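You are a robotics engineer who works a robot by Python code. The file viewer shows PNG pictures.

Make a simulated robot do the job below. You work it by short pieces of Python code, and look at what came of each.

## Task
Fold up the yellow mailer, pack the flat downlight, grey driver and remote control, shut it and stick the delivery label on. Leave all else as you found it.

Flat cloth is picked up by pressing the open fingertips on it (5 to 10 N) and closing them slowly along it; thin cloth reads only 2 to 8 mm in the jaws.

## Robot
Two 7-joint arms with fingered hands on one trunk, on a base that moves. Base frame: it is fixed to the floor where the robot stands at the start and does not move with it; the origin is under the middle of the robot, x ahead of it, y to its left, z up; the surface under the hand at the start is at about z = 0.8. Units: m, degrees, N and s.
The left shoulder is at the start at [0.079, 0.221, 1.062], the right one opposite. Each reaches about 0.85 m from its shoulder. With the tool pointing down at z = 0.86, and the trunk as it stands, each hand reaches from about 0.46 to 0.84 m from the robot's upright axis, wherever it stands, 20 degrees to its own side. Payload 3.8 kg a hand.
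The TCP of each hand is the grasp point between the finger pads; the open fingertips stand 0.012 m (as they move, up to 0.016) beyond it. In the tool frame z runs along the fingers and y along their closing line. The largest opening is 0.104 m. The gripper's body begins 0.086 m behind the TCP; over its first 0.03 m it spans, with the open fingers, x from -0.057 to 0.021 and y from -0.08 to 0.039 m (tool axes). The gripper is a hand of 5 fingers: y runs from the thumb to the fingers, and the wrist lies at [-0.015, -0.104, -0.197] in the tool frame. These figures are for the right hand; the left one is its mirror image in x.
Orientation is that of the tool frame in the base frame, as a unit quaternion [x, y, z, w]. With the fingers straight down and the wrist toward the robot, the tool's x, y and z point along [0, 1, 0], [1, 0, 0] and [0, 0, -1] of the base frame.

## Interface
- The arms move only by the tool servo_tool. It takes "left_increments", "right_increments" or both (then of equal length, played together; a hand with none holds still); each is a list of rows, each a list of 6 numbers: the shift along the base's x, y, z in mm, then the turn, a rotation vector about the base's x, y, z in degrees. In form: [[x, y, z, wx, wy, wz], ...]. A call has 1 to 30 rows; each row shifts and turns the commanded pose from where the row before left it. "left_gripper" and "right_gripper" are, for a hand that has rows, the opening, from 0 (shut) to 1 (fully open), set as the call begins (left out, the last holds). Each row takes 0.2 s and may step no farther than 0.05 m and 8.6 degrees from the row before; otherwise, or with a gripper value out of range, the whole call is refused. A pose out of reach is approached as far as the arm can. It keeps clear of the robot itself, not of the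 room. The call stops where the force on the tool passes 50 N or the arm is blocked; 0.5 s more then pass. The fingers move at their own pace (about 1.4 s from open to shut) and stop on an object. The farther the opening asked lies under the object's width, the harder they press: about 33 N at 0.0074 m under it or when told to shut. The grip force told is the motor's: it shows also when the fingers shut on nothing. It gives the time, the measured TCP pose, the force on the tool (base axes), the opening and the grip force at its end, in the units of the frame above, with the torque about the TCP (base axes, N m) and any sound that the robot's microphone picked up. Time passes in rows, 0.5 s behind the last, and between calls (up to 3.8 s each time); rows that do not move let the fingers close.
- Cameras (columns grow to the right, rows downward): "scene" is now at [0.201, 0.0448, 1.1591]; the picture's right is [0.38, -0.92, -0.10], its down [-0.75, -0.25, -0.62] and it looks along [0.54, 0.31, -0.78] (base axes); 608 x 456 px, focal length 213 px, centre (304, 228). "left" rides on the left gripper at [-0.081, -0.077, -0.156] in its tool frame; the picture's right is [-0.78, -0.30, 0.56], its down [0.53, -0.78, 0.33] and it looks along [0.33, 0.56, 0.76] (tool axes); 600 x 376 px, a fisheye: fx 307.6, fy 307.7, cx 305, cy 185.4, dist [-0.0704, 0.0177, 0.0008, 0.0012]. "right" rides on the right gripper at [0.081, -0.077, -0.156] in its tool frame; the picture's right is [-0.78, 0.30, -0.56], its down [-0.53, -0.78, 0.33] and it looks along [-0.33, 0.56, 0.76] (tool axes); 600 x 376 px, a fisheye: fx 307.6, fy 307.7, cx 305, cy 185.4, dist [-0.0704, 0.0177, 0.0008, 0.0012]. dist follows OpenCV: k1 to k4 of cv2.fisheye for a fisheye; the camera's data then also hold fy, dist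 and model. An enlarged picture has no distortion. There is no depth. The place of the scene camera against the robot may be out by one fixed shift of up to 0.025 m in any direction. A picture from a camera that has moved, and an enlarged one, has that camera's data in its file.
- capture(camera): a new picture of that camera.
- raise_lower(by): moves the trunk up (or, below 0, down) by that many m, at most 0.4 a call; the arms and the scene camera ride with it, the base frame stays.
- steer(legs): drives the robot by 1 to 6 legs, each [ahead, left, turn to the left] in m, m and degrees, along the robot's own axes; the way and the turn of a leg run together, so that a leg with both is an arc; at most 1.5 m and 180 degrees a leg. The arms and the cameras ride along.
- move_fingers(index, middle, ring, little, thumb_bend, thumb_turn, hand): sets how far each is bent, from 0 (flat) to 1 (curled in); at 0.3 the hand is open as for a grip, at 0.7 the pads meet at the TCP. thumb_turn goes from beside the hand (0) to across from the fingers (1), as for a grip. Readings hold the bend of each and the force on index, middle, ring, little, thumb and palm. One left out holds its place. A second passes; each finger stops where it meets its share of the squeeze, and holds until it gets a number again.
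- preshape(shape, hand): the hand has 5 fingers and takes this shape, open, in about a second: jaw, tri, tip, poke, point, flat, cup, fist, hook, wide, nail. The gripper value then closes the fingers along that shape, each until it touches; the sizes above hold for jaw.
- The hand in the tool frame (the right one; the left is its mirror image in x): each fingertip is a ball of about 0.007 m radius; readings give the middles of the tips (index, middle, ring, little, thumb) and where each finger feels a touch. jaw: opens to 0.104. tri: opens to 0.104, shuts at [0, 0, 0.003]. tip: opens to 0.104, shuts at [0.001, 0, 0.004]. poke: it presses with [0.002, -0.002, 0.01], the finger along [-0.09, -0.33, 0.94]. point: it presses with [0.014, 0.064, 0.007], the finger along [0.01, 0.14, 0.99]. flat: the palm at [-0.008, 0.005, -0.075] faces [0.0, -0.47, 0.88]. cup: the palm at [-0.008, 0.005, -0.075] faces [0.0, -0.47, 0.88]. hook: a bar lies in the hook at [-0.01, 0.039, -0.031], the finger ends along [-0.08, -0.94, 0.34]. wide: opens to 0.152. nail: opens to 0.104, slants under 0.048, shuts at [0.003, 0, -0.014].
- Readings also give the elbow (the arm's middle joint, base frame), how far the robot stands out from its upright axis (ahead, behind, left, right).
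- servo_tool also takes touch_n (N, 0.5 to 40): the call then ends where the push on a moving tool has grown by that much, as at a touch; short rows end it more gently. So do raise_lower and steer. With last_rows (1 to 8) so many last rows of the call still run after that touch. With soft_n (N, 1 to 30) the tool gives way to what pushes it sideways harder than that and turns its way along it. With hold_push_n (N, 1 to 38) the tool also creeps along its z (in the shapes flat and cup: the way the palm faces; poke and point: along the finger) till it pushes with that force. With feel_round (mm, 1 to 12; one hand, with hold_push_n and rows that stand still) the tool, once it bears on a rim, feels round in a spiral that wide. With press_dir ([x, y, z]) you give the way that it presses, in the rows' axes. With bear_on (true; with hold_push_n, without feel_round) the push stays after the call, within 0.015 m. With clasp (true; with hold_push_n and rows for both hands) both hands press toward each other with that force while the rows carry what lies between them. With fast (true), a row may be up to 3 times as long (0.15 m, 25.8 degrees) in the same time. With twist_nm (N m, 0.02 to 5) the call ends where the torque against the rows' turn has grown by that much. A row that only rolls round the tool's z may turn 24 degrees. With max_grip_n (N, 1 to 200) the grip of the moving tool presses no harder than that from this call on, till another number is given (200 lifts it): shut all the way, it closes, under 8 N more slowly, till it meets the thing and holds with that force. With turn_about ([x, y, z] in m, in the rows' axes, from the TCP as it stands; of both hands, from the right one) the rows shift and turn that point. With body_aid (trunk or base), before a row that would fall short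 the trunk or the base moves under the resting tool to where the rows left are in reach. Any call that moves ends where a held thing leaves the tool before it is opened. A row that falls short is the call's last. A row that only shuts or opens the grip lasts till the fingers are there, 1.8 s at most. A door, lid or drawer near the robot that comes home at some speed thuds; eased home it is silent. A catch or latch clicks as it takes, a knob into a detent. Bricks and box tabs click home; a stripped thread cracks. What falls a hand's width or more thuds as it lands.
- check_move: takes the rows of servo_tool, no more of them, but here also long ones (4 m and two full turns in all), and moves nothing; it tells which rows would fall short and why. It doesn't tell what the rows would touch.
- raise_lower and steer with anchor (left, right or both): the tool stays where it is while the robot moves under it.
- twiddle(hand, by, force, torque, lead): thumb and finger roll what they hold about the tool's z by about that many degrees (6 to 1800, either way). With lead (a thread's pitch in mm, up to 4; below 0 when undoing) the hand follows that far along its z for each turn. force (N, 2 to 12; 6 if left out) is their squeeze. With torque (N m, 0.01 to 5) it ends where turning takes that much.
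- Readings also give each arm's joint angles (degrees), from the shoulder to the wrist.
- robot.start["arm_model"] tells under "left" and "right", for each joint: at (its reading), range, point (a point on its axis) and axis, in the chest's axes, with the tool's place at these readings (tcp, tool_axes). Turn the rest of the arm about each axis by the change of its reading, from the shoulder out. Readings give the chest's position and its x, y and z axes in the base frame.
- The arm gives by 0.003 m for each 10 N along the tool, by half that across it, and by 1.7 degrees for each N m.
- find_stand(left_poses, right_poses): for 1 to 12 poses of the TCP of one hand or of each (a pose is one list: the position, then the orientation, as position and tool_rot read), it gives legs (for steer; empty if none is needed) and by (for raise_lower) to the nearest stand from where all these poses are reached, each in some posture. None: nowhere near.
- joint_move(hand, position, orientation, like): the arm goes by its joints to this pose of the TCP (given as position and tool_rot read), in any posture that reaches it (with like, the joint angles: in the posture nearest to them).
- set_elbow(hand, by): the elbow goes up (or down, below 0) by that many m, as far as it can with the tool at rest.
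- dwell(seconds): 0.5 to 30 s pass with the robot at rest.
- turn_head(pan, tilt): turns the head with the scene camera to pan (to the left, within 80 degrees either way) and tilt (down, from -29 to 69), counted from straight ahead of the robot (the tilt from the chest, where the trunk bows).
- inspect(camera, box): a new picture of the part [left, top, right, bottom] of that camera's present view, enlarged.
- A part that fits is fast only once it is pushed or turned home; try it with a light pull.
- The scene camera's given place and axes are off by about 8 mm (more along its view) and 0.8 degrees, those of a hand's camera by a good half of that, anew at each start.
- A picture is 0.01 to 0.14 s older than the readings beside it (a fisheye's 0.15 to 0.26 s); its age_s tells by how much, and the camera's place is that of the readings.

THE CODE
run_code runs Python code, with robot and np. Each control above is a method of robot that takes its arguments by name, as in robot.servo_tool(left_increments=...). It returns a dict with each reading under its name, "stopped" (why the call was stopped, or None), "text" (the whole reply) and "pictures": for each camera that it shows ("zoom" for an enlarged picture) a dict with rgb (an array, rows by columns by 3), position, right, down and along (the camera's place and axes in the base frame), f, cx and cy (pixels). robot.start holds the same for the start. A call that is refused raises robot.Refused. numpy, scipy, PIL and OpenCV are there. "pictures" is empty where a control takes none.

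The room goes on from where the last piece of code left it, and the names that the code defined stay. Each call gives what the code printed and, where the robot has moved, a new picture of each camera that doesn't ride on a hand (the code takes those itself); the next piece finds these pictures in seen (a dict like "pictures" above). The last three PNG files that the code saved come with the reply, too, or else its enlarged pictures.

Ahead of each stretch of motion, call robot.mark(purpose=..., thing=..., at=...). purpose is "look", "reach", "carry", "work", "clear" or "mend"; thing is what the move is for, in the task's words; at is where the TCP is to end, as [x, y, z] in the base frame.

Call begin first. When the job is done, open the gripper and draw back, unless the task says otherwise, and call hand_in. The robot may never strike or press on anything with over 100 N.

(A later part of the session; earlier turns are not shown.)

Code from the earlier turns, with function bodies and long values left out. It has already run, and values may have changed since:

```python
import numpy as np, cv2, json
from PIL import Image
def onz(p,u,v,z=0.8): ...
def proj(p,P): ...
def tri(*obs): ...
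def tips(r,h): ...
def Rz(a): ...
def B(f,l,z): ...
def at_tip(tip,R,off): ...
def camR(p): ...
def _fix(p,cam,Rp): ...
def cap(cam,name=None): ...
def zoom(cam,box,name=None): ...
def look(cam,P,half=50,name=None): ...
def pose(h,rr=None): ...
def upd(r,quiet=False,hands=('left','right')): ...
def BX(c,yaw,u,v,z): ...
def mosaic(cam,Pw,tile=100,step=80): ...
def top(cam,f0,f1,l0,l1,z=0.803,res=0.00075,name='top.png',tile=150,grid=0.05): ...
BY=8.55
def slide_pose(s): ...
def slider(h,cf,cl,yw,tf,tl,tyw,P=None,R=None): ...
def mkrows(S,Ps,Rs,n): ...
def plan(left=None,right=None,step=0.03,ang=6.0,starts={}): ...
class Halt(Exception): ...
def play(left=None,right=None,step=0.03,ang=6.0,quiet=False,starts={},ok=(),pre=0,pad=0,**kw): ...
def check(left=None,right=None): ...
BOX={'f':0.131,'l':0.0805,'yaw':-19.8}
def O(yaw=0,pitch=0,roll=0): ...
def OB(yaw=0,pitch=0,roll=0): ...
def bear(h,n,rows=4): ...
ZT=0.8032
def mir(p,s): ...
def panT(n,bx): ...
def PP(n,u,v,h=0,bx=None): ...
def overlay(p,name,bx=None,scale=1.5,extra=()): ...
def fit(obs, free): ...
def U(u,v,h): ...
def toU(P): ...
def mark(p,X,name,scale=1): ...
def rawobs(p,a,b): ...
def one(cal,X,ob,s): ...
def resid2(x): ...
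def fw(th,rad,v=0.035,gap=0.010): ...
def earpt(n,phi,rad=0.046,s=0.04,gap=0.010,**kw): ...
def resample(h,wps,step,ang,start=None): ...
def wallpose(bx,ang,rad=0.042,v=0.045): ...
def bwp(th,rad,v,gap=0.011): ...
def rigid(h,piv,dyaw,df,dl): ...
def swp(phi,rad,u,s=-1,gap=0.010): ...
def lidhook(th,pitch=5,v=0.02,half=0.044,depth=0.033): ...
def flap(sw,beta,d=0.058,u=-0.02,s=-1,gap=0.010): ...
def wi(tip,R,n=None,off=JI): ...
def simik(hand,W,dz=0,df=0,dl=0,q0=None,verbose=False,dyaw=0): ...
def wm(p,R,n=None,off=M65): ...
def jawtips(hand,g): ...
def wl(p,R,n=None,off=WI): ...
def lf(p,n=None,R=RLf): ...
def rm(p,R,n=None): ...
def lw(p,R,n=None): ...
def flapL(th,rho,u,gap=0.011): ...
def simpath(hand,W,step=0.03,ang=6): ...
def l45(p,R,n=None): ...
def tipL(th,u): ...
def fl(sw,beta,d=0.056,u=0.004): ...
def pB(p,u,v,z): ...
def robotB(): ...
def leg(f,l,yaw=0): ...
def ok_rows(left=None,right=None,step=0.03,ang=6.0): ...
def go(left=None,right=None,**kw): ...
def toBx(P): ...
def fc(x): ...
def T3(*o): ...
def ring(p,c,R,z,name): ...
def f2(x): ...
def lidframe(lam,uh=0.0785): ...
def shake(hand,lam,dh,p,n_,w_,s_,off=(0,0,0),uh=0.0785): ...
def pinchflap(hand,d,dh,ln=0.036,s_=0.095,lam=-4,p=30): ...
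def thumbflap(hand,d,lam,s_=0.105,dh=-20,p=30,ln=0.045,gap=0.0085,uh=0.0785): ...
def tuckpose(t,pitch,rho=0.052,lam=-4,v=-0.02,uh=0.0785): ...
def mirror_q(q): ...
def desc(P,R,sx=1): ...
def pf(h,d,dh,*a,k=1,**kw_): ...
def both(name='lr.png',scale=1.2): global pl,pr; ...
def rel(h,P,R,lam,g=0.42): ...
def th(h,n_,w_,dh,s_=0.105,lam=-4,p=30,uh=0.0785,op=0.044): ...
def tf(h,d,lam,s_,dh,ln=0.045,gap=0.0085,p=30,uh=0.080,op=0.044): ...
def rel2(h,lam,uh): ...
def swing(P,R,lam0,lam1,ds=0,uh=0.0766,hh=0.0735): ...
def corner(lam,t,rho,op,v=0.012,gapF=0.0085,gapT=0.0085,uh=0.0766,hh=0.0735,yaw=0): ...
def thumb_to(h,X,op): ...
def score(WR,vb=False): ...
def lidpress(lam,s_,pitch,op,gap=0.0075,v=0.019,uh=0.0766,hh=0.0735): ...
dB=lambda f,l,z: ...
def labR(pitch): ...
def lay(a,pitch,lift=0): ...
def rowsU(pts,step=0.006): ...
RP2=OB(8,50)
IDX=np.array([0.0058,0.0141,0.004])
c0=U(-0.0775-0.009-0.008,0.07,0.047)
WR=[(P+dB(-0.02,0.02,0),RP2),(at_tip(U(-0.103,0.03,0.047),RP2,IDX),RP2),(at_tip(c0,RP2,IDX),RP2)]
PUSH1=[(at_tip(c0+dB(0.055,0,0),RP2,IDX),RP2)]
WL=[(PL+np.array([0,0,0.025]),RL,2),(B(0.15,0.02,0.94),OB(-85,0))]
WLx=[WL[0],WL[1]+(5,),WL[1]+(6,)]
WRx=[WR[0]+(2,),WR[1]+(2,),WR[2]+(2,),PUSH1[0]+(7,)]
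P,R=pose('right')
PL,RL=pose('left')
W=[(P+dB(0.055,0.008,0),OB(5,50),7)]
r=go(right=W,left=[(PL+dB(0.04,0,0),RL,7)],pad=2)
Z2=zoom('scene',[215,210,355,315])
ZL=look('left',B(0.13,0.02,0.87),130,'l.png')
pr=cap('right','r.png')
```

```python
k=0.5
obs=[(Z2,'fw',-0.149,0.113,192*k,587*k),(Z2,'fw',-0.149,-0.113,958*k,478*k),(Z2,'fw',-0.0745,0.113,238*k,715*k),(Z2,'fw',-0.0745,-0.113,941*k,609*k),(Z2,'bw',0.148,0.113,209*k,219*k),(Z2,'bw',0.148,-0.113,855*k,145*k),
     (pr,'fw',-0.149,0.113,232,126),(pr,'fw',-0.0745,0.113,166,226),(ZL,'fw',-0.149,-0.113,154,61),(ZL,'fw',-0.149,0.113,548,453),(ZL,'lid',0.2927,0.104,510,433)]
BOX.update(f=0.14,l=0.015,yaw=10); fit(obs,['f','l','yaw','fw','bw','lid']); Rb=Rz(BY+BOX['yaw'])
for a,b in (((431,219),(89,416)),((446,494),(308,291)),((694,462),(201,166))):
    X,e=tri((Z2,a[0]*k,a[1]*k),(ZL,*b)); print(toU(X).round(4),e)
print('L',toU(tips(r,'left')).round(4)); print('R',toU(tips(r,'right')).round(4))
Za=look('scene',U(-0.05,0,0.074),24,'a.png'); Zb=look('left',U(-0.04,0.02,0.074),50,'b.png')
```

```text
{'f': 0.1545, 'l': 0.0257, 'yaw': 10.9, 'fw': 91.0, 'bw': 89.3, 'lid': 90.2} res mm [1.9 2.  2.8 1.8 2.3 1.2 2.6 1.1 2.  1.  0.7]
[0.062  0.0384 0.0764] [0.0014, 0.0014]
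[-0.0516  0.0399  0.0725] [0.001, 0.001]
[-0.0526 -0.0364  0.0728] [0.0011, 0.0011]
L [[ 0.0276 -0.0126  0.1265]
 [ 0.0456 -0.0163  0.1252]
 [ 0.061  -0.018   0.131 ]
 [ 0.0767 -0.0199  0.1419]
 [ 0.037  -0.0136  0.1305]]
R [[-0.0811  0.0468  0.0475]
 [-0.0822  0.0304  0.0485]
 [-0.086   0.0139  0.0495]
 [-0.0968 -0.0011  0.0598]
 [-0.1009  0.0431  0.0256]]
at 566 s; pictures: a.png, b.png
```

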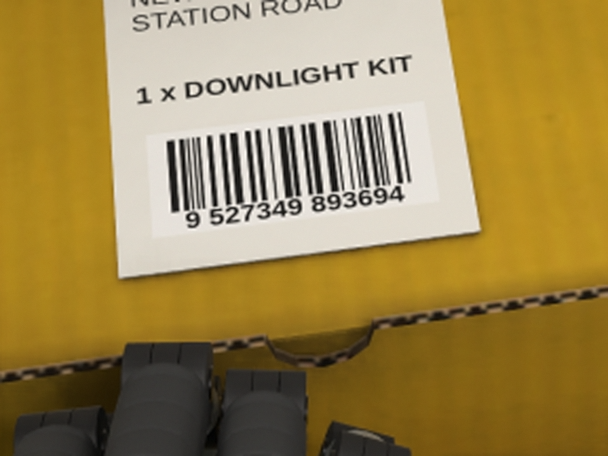

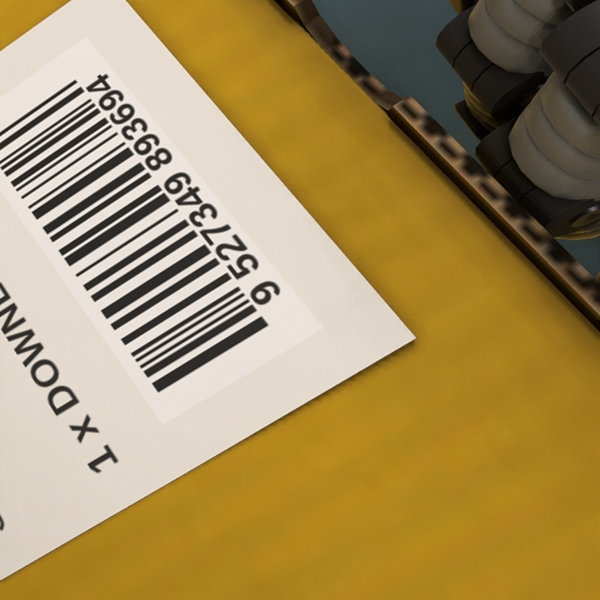

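```python
RLd=O(-90,0); RP=O(0,50)
WR=[(at_tip(U(-0.086,0.035,0.048),RP,IDX),RP,2),(at_tip(U(-0.0855,0.012,0.048),RP,IDX),RP,2),(at_tip(U(-0.0825,0.008,0.048),RP,IDX),RP,1)]
WL=[(U(0.058,0.004,0.11),RLd,3),(U(0.058,0.004,0.091),RLd,2)]
robot.mark(purpose='reach',thing='delivery label',at=[float(x) for x in WL[-1][0]])
r=go(left=WL,right=WR)
u0=toU(pose('left')[0])[:2]
rows=[[0.]*6]*4+rowsU([u0,(-0.041,0.004)],0.007)+[[0.]*6]*3
robot.mark(purpose='work',thing='delivery label (rub it on)',at=[float(x) for x in U(-0.041,0.004,0.083)])
r=upd(robot.servo_tool(left_increments=rows,hold_push_n=10,press_dir=[0,0,-1]))
print('L',toU(tips(r,'left')).round(4)); print('R',toU(tips(r,'right')).round(4))
Z2=look('scene',U(0,0,0.06),58); overlay(Z2,'z.png',scale=1.4)
Zb=look('left',U(-0.02,0.02,0.074),100,'b.png')
```

```text
t 567.2 stopped: None
  left B [0.2115 0.0426 0.8931] z [-0.01  0.   -1.  ] y [ 0.19 -0.98 -0.  ] F [ 0.5  0.  -0.6] w 0.0 ff [0.1, 0.0, 0.0, 0.0, 0.0, 0.0] q [54, 21, -43, 63, 76, -75, -58]
  right B [0.0603 0.0107 0.8448] z [ 0.75  0.14 -0.64] y [0.63 0.11 0.77] F [ 0.1 -0.4  0.3] w 0.016 ff [0.1, 0.6, 0.0, 0.0, 0.1, 0.1] q [19, 21, -77, 98, -71, -64, 98]
  > left joints allow a turn about the tool's z of: [30.0, -180.0]
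  > right joints allow a turn about the tool's z of: [80.0, -150.0]
t 570.2 stopped: stopped in row 13 (left hand): the force on the tool passed its limit at 51 N (the readings are from after the stop); the commanded pose is now the measured one
  left B [0.1813 0.0396 0.8888] z [ 0.06  0.01 -1.  ] y [ 0.21 -0.98  0.  ] F [0.4 0.2 1.2] w 0.0 ff [0.1, 0.1, 0.0, 0.0, 0.0, 0.1] q [47, 27, -43, 78, 72, -72, -52]
  right B [0.0446 0.0103 0.8466] z [ 0.77  0.15 -0.62] y [0.61 0.1  0.79] F [-0.3  0.1  0.1] w 0.0181 ff [0.0, 1.0, 0.0, 0.0, 0.0, 0.0] q [18, 22, -79, 99, -74, -66, 100]
  > left joints allow a turn about the tool's z of: [60.0, -170.0]
  > stops so far: 1, the hardest at 51 N
  > stopped in row 13 (left hand): the force on the tool passed its limit at 51 N (the readings are from after the stop); the commanded pose is now the measured one
L [[0.0224 0.0046 0.0817]
 [0.0403 0.0034 0.0824]
 [0.0567 0.003  0.0875]
 [0.0708 0.0022 0.1004]
 [0.0318 0.0064 0.086 ]]
R [[-0.0912  0.0126  0.0587]
 [-0.0839 -0.0062  0.0641]
 [-0.0994 -0.0229  0.0563]
 [-0.1106 -0.038   0.0637]
 [-0.1176  0.0059  0.0296]]
at 570 s; hardest force stop 51 N; pictures: scene, z.png, b.png
```

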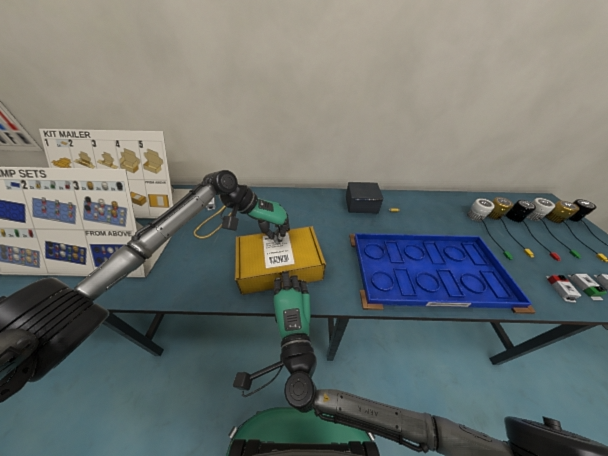

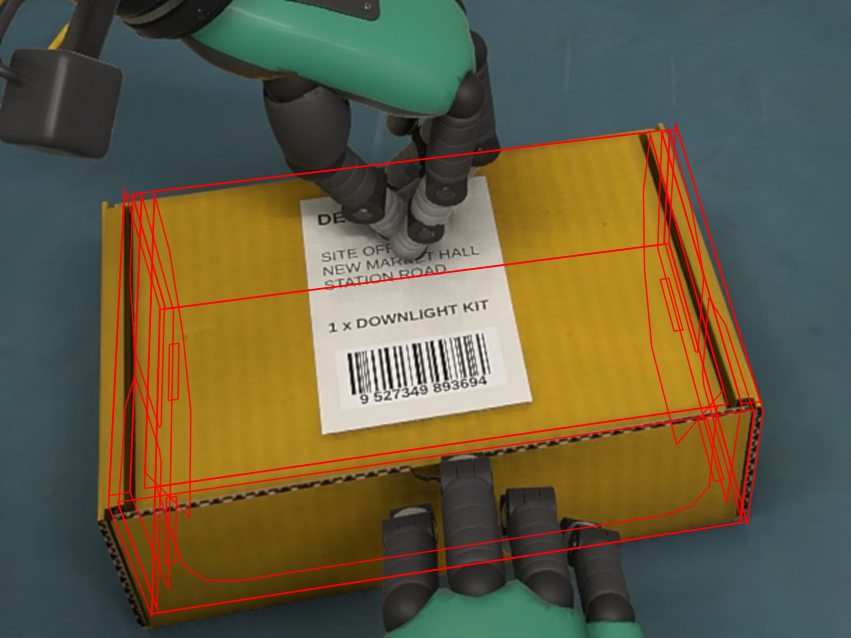

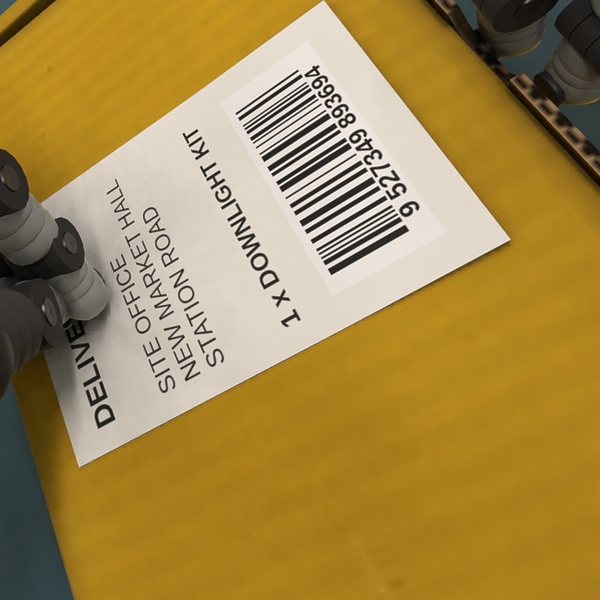

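```python
k=1/1.4
obs=[(Z2,'fw',-0.149,0.113,108*k,518*k),(Z2,'fw',-0.149,-0.113,755*k,408*k),(Z2,'fw',-0.0745,0.113,146*k,627*k),(Z2,'fw',-0.0745,-0.113,745*k,523*k),(Z2,'bw',0.148,0.113,110*k,205*k),(Z2,'bw',0.148,-0.113,657*k,127*k)]
fit(obs,['f','l','yaw','fw','bw']); Rb=Rz(BY+BOX['yaw'])
for a,b in (((301,200),(80,466)),((322,434),(510,240)),((532,402),(325,2))):
    X,e=tri((Z2,a[0]*k,a[1]*k),(Zb,*b)); print(toU(X).round(4),e)
print('L',toU(tips(r,'left')).round(4)); print('R',toU(tips(r,'right')).round(4))
Za=look('scene',U(0,0,0.06),52); Image.fromarray(Za['rgb']).resize((1216,912),Image.BICUBIC).save('z.png')
Zc=look('right',U(-0.06,0.04,0.05),130,'r.png')
```

```text
{'f': 0.1502, 'l': 0.0284, 'yaw': 12.6, 'fw': 91.2, 'bw': 88.2} res mm [1.2 2.  2.9 3.4 2.4 1.1]
[0.0402 0.0409 0.0934] [0.005, 0.005]
[-0.0642  0.0417  0.089 ] [0.0027, 0.0027]
[-0.0638 -0.0319  0.0837] [0.0041, 0.0041]
L [[ 0.0262  0.0004  0.0817]
 [ 0.044  -0.0013  0.0824]
 [ 0.0605 -0.0022  0.0875]
 [ 0.0745 -0.0035  0.1004]
 [ 0.0357  0.0019  0.086 ]]
R [[-0.0871  0.0118  0.0587]
 [-0.0804 -0.0072  0.0641]
 [-0.0964 -0.0234  0.0563]
 [-0.108  -0.0382  0.0637]
 [-0.1137  0.0059  0.0296]]
at 570 s; pictures: z.png, r.png
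```

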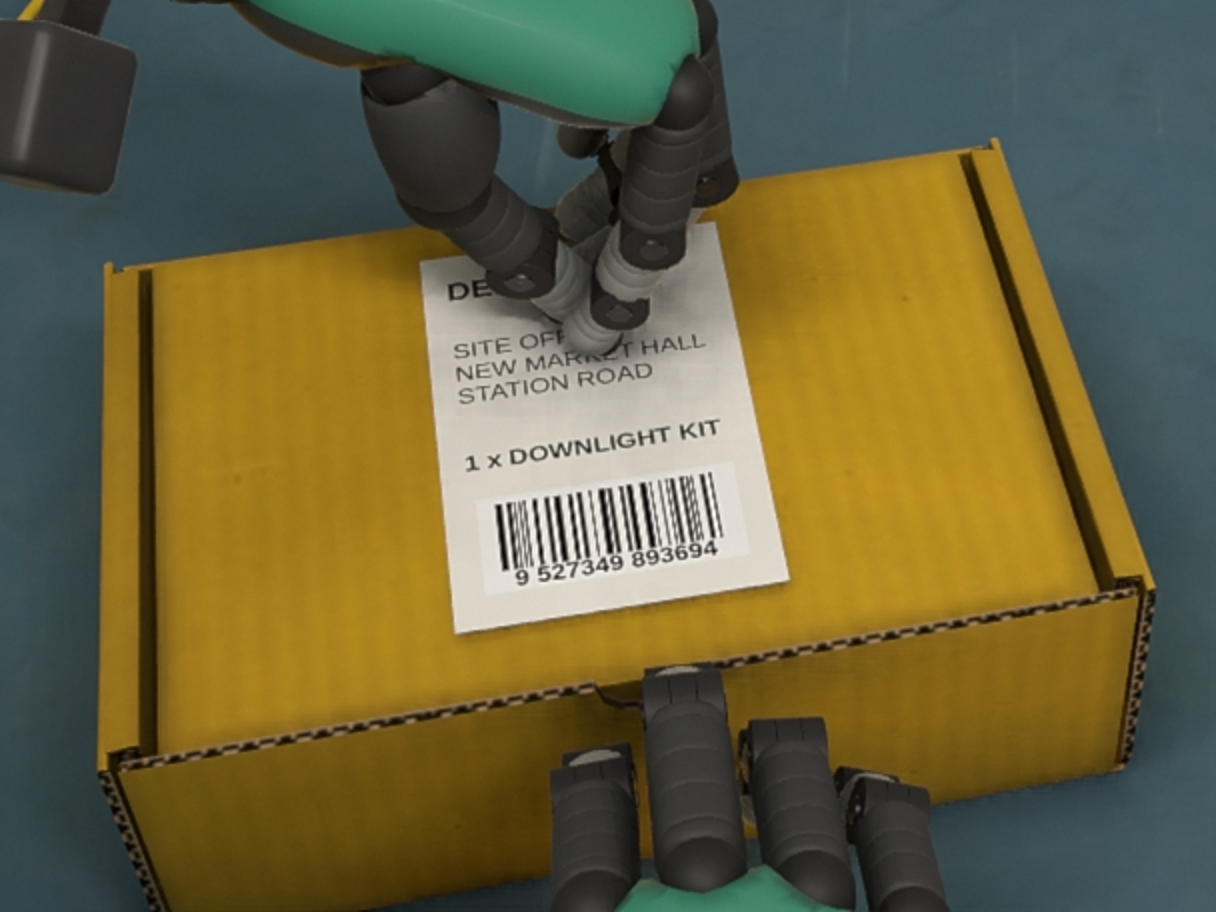

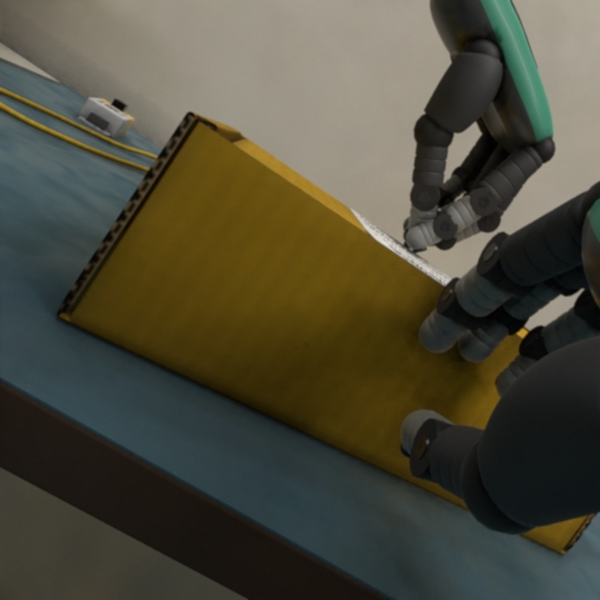

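```python
print([toU(onz(Za,a/2,b/2,ZT+0.0735)).round(4) for a,b in ((420,261),(455,634),(790,580),(717,221))])
Zref=look('scene',U(-0.04,0,0.074),22)
RLd=O(-90,0); P,R=pose('right'); PL,RL=pose('left')
WR=[(P+Rb@np.array([-0.022,0,-0.002]),R,2),(U(-0.135,-0.10,0.062),O(0,50),4)]
WL=[(PL+np.array([0,0,0.008]),RL,2),(U(-0.004,0.003,0.093),RLd,3),(U(-0.004,0.003,0.0875),RLd,1)]
robot.mark(purpose='work',thing='delivery label (press it on)',at=[float(x) for x in U(-0.004,0.003,0.084)])
r=go(left=WL,right=WR)
def pat():
    r=upd(robot.servo_tool(left_increments=[[0.]*6]*5,hold_push_n=12,press_dir=[0,0,-1]),hands=('left',)); print(toU(tips(r,'left'))[:2].round(4)); return r
r=pat()
for u_ in (-0.024,-0.041):
    PL,RL=pose('left')
    robot.mark(purpose='work',thing='delivery label (press it on)',at=[float(x) for x in U(u_,0.003,0.083)])
    r=go(left=[(PL+np.array([0,0,0.011]),RL,1),(U(u_,0.003,0.0945),RLd,2),(U(u_,0.003,0.0895),RLd,1)])
    r=pat()
Za=look('scene',U(0,0,0.06),52); Image.fromarray(Za['rgb']).resize((1216,912),Image.BICUBIC).save('z.png')
Zc=look('right',U(-0.04,0.0,0.074),60,'r.png'); Zb=look('left',U(-0.03,0.02,0.074),90,'b.png')
```

```text
[array([0.0647, 0.0396, 0.0735]), array([-0.052 ,  0.0402,  0.0735]), array([-0.0525, -0.0362,  0.0735]), array([ 0.0637, -0.0375,  0.0735])]
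t 572.0 stopped: None
  left B [0.1457 0.0295 0.891 ] z [-0.  0. -1.] y [ 0.22 -0.98 -0.  ] F [-0.5  0.5  0.5] w 0.0008 ff [0.0, 0.0, 0.0, 0.0, 0.0, 0.0] q [44, 30, -43, 86, 72, -73, -45]
  right B [ 0.0401 -0.0985  0.8671] z [ 0.74  0.17 -0.65] y [0.63 0.15 0.76] F [ 0.   0.1 -0.3] w 0.0159 ff [0.0, 0.0, 0.0, 0.0, 0.0, 0.0] q [16, 45, -75, 116, -70, -60, 103]
  > left joints allow a turn about the tool's z of: [120.0, -150.0]
  > right joints allow a turn about the tool's z of: [120.0, -310.0]
  > stops so far: 1, the hardest at 51 N
t 573.3 stopped: None
  left B [0.145  0.0304 0.8865] z [-0.01 -0.   -1.  ] y [ 0.22 -0.98 -0.  ] F [-0.7  1.5 12.7] w 0.0012 ff [0.2, 2.5, 0.0, 0.0, 9.3, 0.0] q [44, 29, -43, 85, 72, -73, -46]
  > left joints allow a turn about the tool's z of: [90.0, -150.0]
  > stops so far: 1, the hardest at 51 N
[[-0.0108 -0.0033  0.0795]
 [ 0.0066 -0.0037  0.0788]]
t 574.4 stopped: None
  left B [0.1268 0.0259 0.8876] z [-0.  0. -1.] y [ 0.22 -0.98 -0.  ] F [-0.6 -0.   1.8] w 0.002 ff [0.1, 0.1, 0.1, 0.0, 0.7, 0.0] q [41, 32, -43, 91, 71, -72, -43]
  > left joints allow a turn about the tool's z of: [130.0, -150.0]
  > stops so far: 1, the hardest at 51 N
t 575.8 stopped: None
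  left B [0.1251 0.0261 0.886 ] z [ 0.  0. -1.] y [ 0.22 -0.98  0.  ] F [-1.9  2.9 10.8] w 0.002 ff [0.0, 0.1, 0.0, 0.1, 13.0, 0.1] q [41, 31, -43, 90, 71, -72, -43]
  > left joints allow a turn about the tool's z of: [130.0, -150.0]
  > stops so far: 1, the hardest at 51 N
[[-0.0308 -0.0015  0.08  ]
 [-0.0142 -0.0008  0.0798]]
t 576.8 stopped: stopped in row 3 (left hand): the held thing left the tool; the commanded pose is now the measured one
  left B [0.1242 0.0255 0.8905] z [-0. -0. -1.] y [ 0.22 -0.98 -0.  ] F [-0.1  0.1  0.4] w 0.0001 ff [0.0, 0.0, 0.1, 0.1, 0.0, 0.1] q [41, 32, -42, 92, 71, -73, -42]
  > left joints allow a turn about the tool's z of: [140.0, -140.0]
  > stops so far: 1, the hardest at 51 N
  > stopped in row 3 (left hand): the held thing left the tool; the commanded pose is now the measured one
t 576.8 stopped: stopped in row 3 (left hand): the held thing left the tool; the commanded pose is now the measured one
  left B [0.1242 0.0255 0.8905] z [-0. -0. -1.] y [ 0.22 -0.98 -0.  ] F [-0.1  0.1  0.4] w 0.0001 ff [0.0, 0.0, 0.1, 0.1, 0.0, 0.1] q [41, 32, -42, 92, 71, -73, -42]
  right B [ 0.0413 -0.0996  0.8682] z [ 0.74  0.16 -0.65] y [0.63 0.14 0.76] F [-0.1  0.2 -0.3] w 0.0159 ff [0.0, 0.1, 0.1, 0.0, 0.0, 0.0] q [16, 45, -75, 116, -70, -60, 103]
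  > left joints allow a turn about the tool's z of: [140.0, -140.0]
  > stops so far: 1, the hardest at 51 N
  > stopped in row 3 (left hand): the held thing left the tool; the commanded pose is now the measured one
Traceback (most recent call last):
  File "code261", line 14, in <module>
    r=go(left=[(PL+np.array([0,0,0.011]),RL,1),(U(u_,0.003,0.0945),RLd,2),(U(u_,0.003,0.0895),RLd,1)])
  File "code153", line 15, in go
    ok_rows(left,right,kw.get('step',0.03),kw.get('ang',6.0)); return play(left=left,right=right,**kw)
                                                                      ~~~~^^^^^^^^^^^^^^^^^^^^^^^^^^^^
  File "code33", line 26, in play
    show(r); raise Halt(r['stopped'])
             ^^^^^^^^^^^^^^^^^^^^^^^^
Halt: stopped in row 3 (left hand): the held thing left the tool; the commanded pose is now the measured one
at 577 s; pictures: scene, 1259_zoom.png
```

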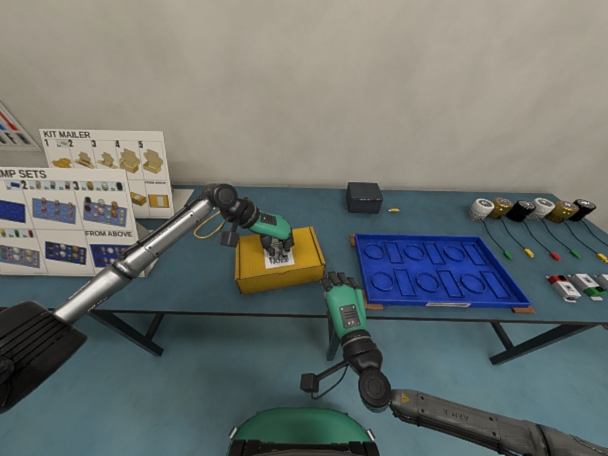

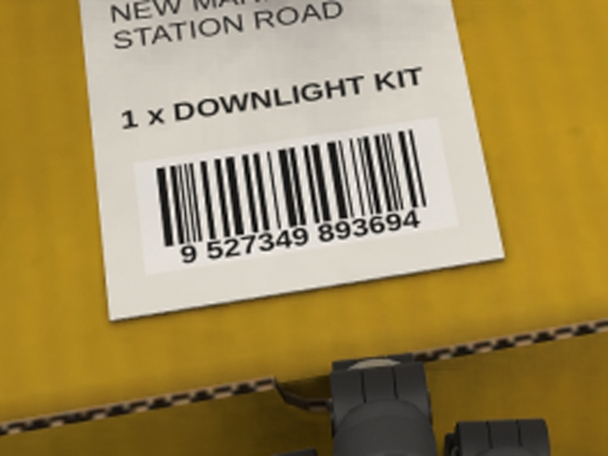

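```python
Za=look('scene',U(-0.02,0,0.074),30,'z.png')
Zc=look('right',U(-0.04,0.0,0.074),50,'r.png'); Zb=look('left',U(-0.03,0.02,0.074),70,'b.png')
```

```text
at 577 s; pictures: z.png, r.png, b.png
```

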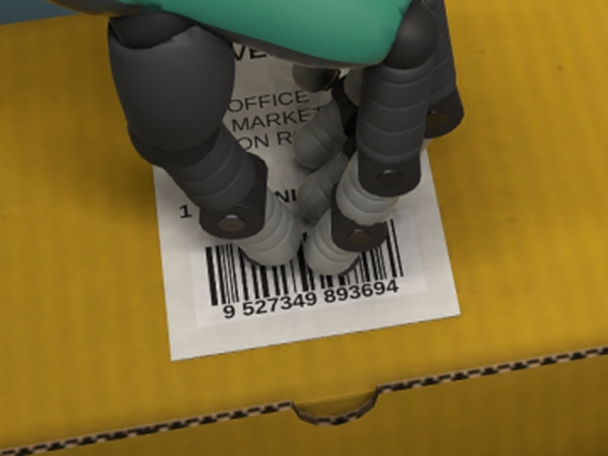

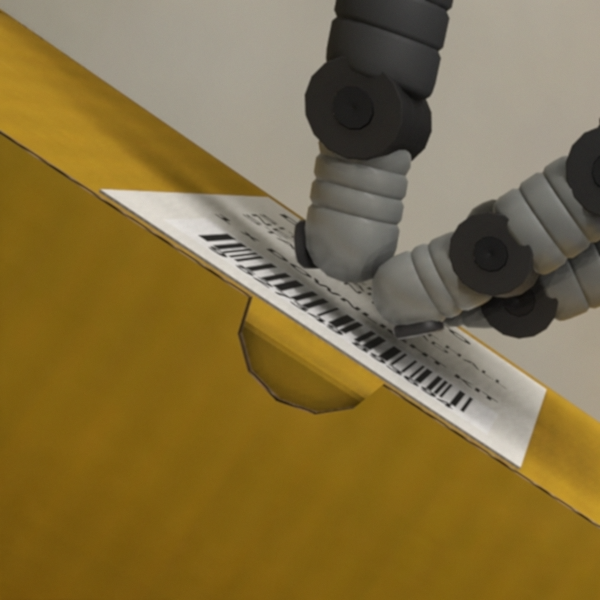

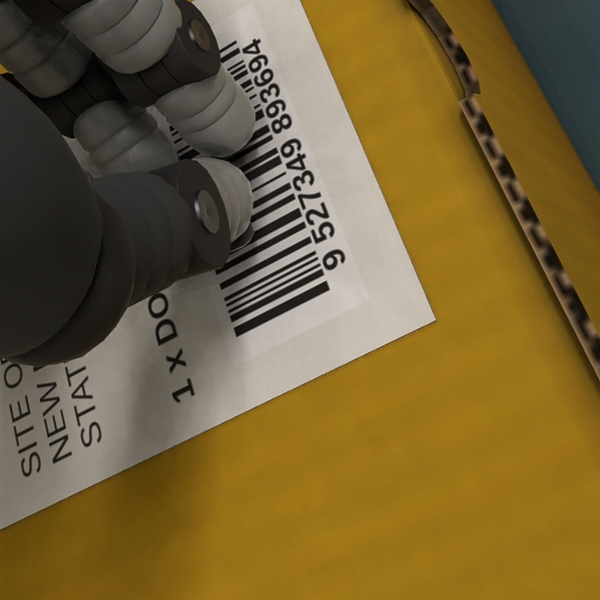

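```python
robot.mark(purpose='work',thing='delivery label (press it on)',at=[float(x) for x in U(-0.041,0.003,0.083)])
r=go(left=[(U(-0.041,0.003,0.089),RLd,2)])
r=pat()
PL,RL=pose('left'); PR,RR=pose('right')
WL=[(PL+np.array([0,0,0.03]),RL,2),(B(0.09,0.13,0.985),OB(-65,8)),(B(0.07,0.20,1.0),OB(-50,12))]
WR=[(PR+dB(0,-0.02,0.04),RR),(B(0.08,-0.25,0.99),OB(10,40))]
for h,W in (('left',WL),('right',WR)): print(simik(h,simpath(h,W))[-1].round(0))
robot.mark(purpose='clear',thing='yellow mailer',at=[float(x) for x in WL[-1][0]])
r=go(left=WL,right=WR,left_gripper=0.68,right_gripper=1.0,ok=('held thing',),pad=2)
Za=look('scene',U(0,0,0.06),52); Image.fromarray(Za['rgb']).resize((1216,912),Image.BICUBIC).save('z.png')
Zc=look('right',U(0,0.0,0.06),90,'r.png'); Zb=look('left',U(0,0,0.06),100,'b.png')
```

```text
t 577.6 stopped: None
  left B [0.1093 0.0234 0.8934] z [-0.  0. -1.] y [ 0.22 -0.98 -0.  ] F [ 0.3 -0.9  0.2] w 0.0001 ff [0.0, 0.1, 0.0, 0.0, 0.0, 0.0] q [39, 33, -42, 96, 70, -72, -40]
  > left joints allow a turn about the tool's z of: [140.0, -140.0]
  > stops so far: 1, the hardest at 51 N
t 578.9 stopped: None
  left B [0.11   0.0217 0.8862] z [ 0.01  0.   -1.  ] y [ 0.22 -0.98 -0.  ] F [-0.7  2.  11.4] w 0.0001 ff [0.0, 0.0, 0.0, 0.0, 11.7, 0.0] q [39, 33, -43, 95, 70, -72, -40]
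  > left joints allow a turn about the tool's z of: [140.0, -140.0]
  > stops so far: 1, the hardest at 51 N
[[-0.0459 -0.005   0.0797]
 [-0.0291 -0.004   0.079 ]]
[ -0.  62.   5. 120.  88. -60. -29.   0.   0.]
[ 26.  82. -61. 140. -31. -49. 101.   0.   0.]
t 581.4 stopped: None
  left B [0.0673 0.2002 0.9953] z [ 0.13 -0.16 -0.98] y [ 0.63 -0.75  0.21] F [-1.1 -0.7 -0.3] w 0.1036 ff [0.0, 0.1, 0.0, 0.0, 0.1, 0.0] q [-3, 69, 4, 120, 92, -53, -29]
  right B [ 0.0822 -0.25    0.9897] z [ 0.63  0.11 -0.77] y [0.75 0.13 0.64] F [ 0.1 -0.1  0.8] w 0.096 ff [0.0, 0.1, 0.0, 0.0, 0.0, 0.0] q [23, 82, -57, 140, -31, -48, 101]
  > left joints allow a turn about the tool's z of: [170.0, -160.0]
  > right joints allow a turn about the tool's z of: [130.0, -40.0]
  > stops so far: 1, the hardest at 51 N
at 583 s; pictures: scene, z.png, r.png, b.png
```

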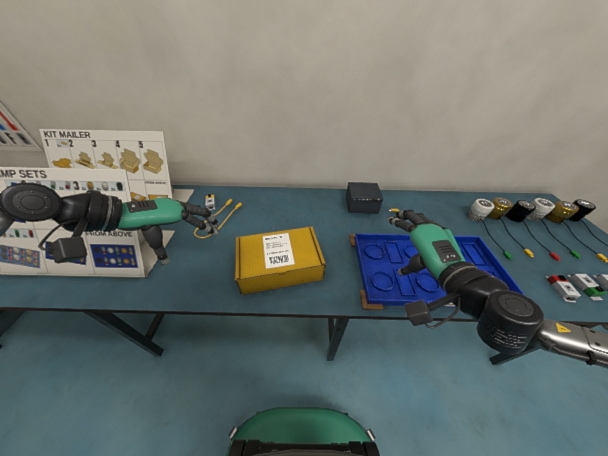

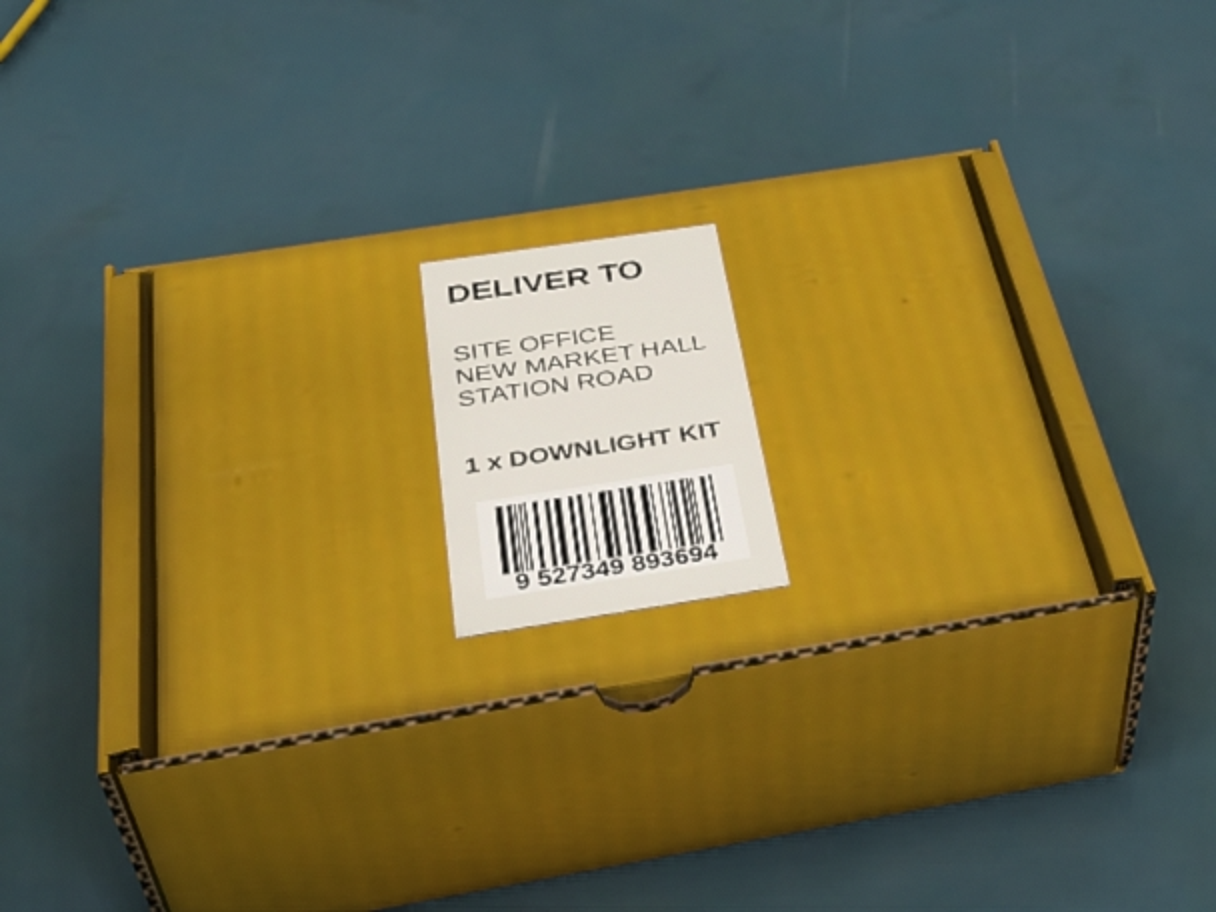

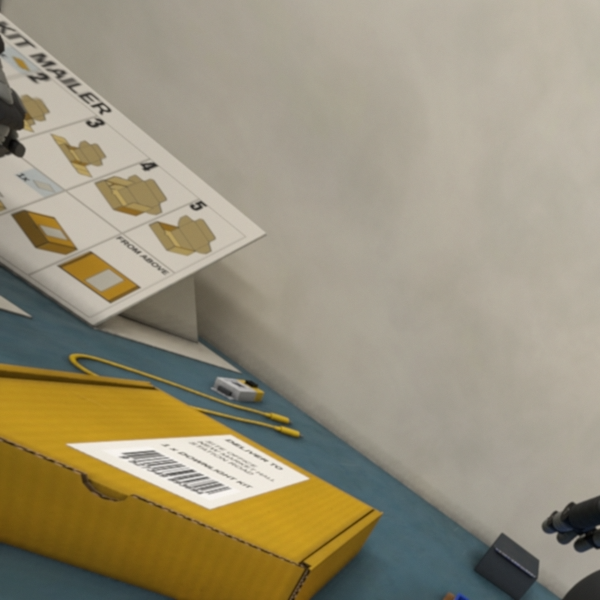

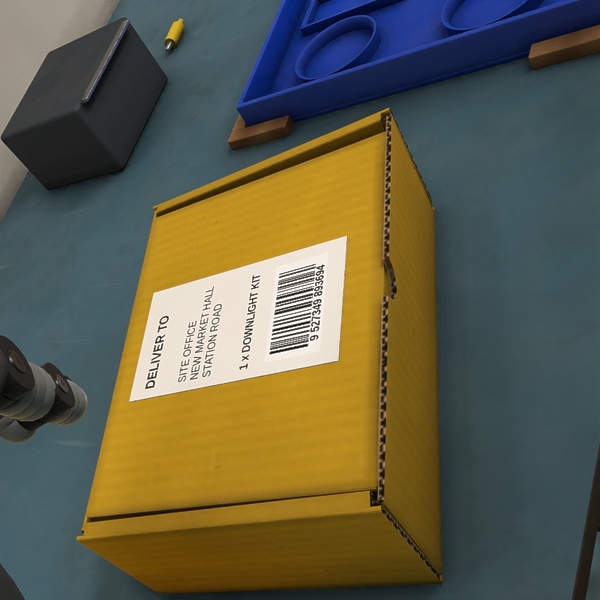

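```python
Zb=look('left',U(0.005,0.03,0.074),48); Zc=look('right',U(0.005,-0.02,0.074),42)
Image.fromarray(np.hstack([Zb['rgb'],Zc['rgb']])).save('a.png')
pl=cap('left'); Zk=look('left',B(0.37,0.27,0.805),95,'b.png')
Zs=look('scene',B(0.37,0.27,0.805),42,'c.png')
```

```text
at 587 s; pictures: a.png, b.png, c.png
```

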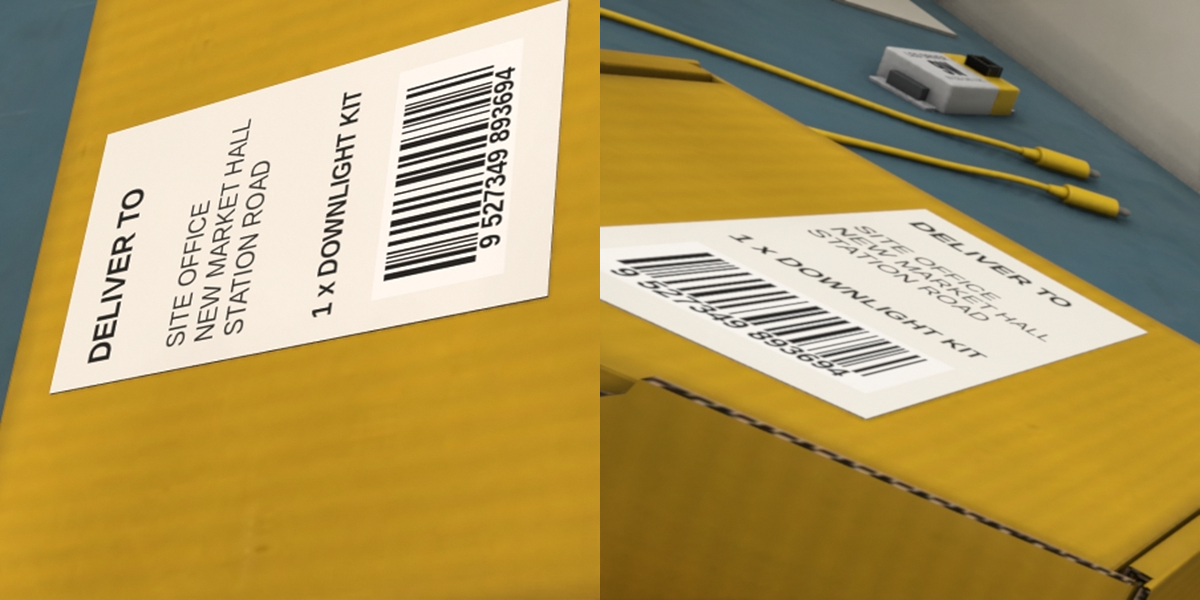

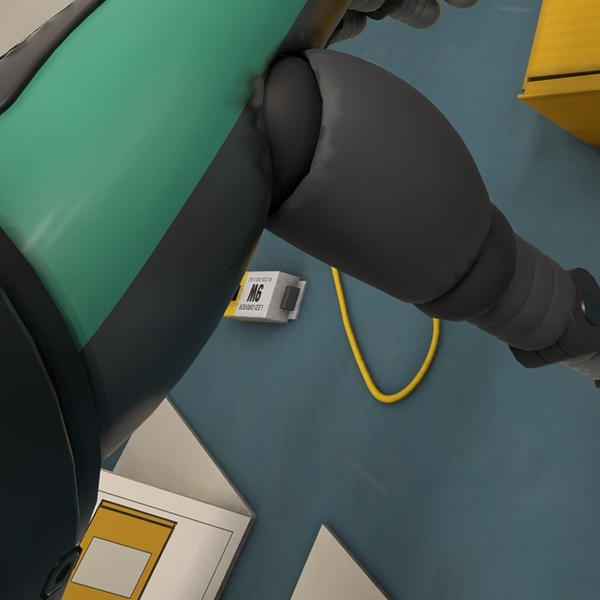

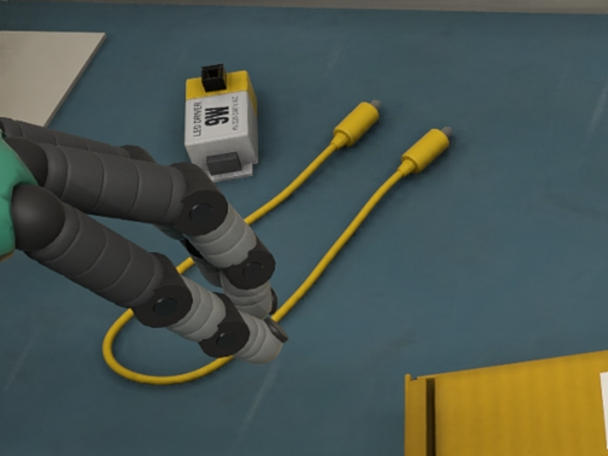

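```python
now={k:toBx(onz(Zs,a,b,0.806))[:2] for k,(a,b) in dict(p1=(357,123),p2=(426,150),tip=(118,368),drv=(222,170)).items()}
print({k:v.round(3) for k,v in now.items()}, toBx(onz(Zk,386,399,0.806)).round(3))
for k,o in dict(p1=(0.474,0.254),p2=(0.454,0.220),tip=(0.293,0.325)).items(): print(k,np.linalg.norm(now[k]-o).round(3))
p0=robot.start['pictures']['scene']; pn=cap('scene')
def ortho(p,f0=-0.02,f1=0.58,l0=-1.1,l1=0.75,res=0.0014):
    F,L=np.meshgrid(np.arange(f1,f0,-res),np.arange(l1,l0,-res),indexing='ij')
    X=B(0,0,0.806)+np.c_[F.ravel(),L.ravel(),np.zeros(F.size)]@Rz(BY).T
    uv=proj(p,X).astype(np.float32); uv[((X-p['position'])@np.array(p['along']))<0.05]=-9
    return cv2.remap(p['rgb'],uv[:,0].reshape(F.shape)-0.5,uv[:,1].reshape(F.shape)-0.5,cv2.INTER_CUBIC)
try: p0f=_fix(p0,'scene',camR(p0))
except Exception as e: print(e); p0f=p0
Image.fromarray(np.vstack([ortho(p0f),ortho(pn)])).save('cmp.png')
```

```text
{'p1': array([0.459, 0.265]), 'p2': array([0.436, 0.221]), 'tip': array([0.268, 0.33 ]), 'drv': array([0.416, 0.328])} [0.282 0.339 0.806]
p1 0.019
p2 0.018
tip 0.025
at 589 s; pictures: cmp.png
```

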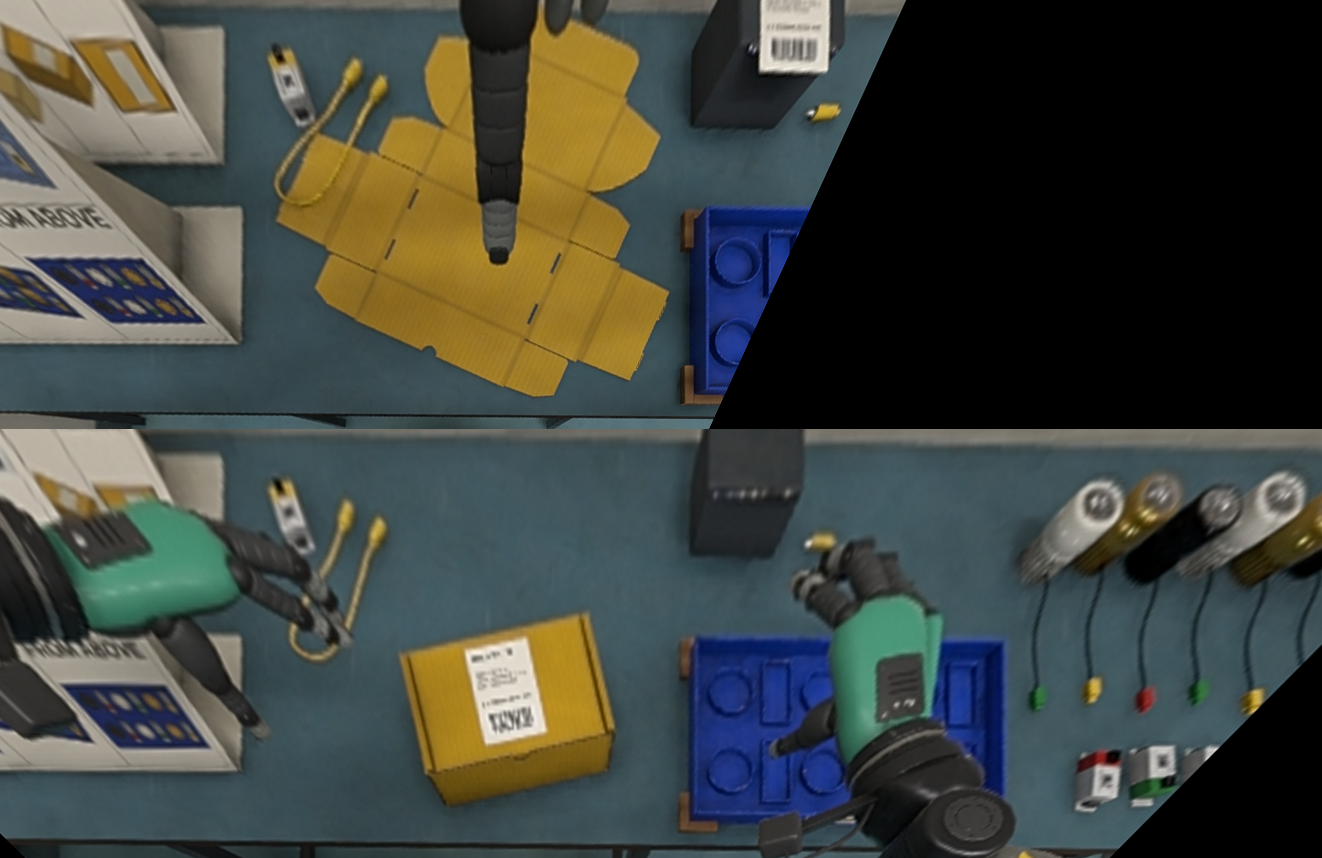

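```python
kw_=dict(f0=0.22,f1=0.52,l0=0.16,l1=0.42,res=0.0005)
a=ortho(p0f,**kw_); b=ortho(Zs,**kw_); c=ortho(Zk,**kw_)
Image.fromarray(np.hstack([a,b,c])).save('cmp.png'); print(a.shape)
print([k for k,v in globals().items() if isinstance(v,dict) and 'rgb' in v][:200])
```

```text
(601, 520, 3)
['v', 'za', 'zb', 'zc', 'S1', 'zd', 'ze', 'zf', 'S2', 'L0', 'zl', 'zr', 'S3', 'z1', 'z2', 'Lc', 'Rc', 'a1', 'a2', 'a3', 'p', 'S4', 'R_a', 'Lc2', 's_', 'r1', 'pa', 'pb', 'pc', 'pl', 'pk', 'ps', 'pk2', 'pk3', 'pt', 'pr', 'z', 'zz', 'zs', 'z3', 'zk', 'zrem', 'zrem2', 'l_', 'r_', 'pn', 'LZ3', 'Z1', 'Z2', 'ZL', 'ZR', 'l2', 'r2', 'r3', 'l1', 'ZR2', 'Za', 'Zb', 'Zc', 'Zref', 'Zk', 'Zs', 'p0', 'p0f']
at 589 s; pictures: cmp.png
```

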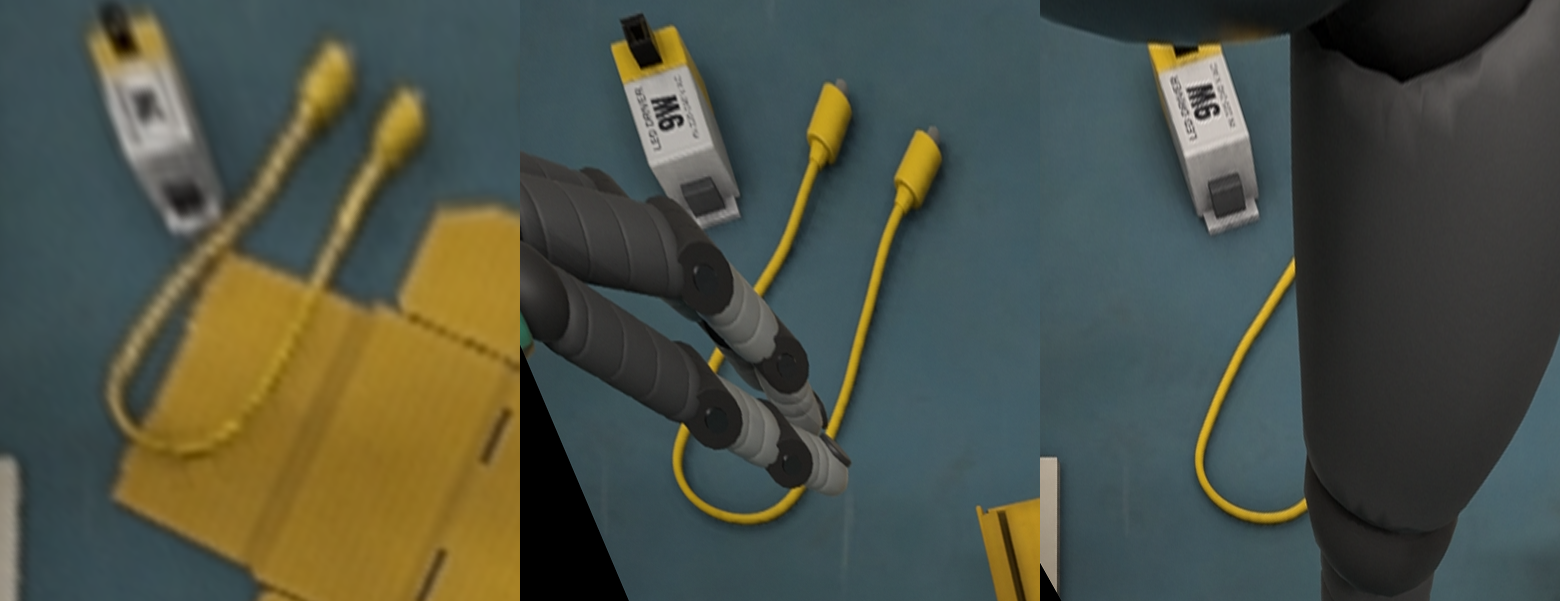

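```python
c0=np.array([(326,85),(285,150),(240,215),(190,275),(140,335),(115,385),(125,425),(160,447),(200,450),(240,422),(280,360),(315,285),(350,215),(380,160),(398,128)],float)
c1=np.array([(310,118),(285,190),(262,258),(235,305),(195,360),(165,425),(158,465),(175,503),(220,519),(265,505),(300,460),(328,390),(345,310),(368,230),(398,165)],float)
def rs(c,n=21):
    s=np.r_[0,np.cumsum(np.linalg.norm(np.diff(c,axis=0),axis=1))]; t=np.linspace(0,s[-1],n); print('len',s[-1]*0.0005)
    q=np.c_[np.interp(t,s,c[:,0]),np.interp(t,s,c[:,1])]; return np.c_[0.52-q[:,1]*0.0005,0.42-q[:,0]*0.0005]
A0,A1=rs(c0),rs(c1); D=A1-A0
print((np.linalg.norm(D,axis=1)*1000).round(0)); print('mean shift mm',(D.mean(0)*1000).round(0),np.linalg.norm(D.mean(0)).round(4))
print(A0[8:13].round(3),A1[8:13].round(3))
H=(A0-A0.mean(0)).T@(A1-A1.mean(0)); print('turn',np.degrees(np.arctan2(H[0,1]-H[1,0],H[0,0]+H[1,1])).round(1))
```

```text
len 0.43684966288867894
len 0.4439712900793036
[18. 19. 22. 25. 29. 31. 33. 37. 40. 42. 42. 40. 39. 38. 34. 32. 28. 24. 21. 20. 19.]
mean shift mm [-27. -11.] 0.0292
[[0.336 0.358]
 [0.315 0.359]
 [0.3   0.346]
 [0.295 0.325]
 [0.305 0.306]] [[0.301 0.339]
 [0.28  0.337]
 [0.265 0.323]
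 [0.263 0.302]
 [0.273 0.283]]
turn 8.7
at 589 s; pictures: none, as the robot has not moved
```

Request:
hand_in()

```text
Handed in.
```

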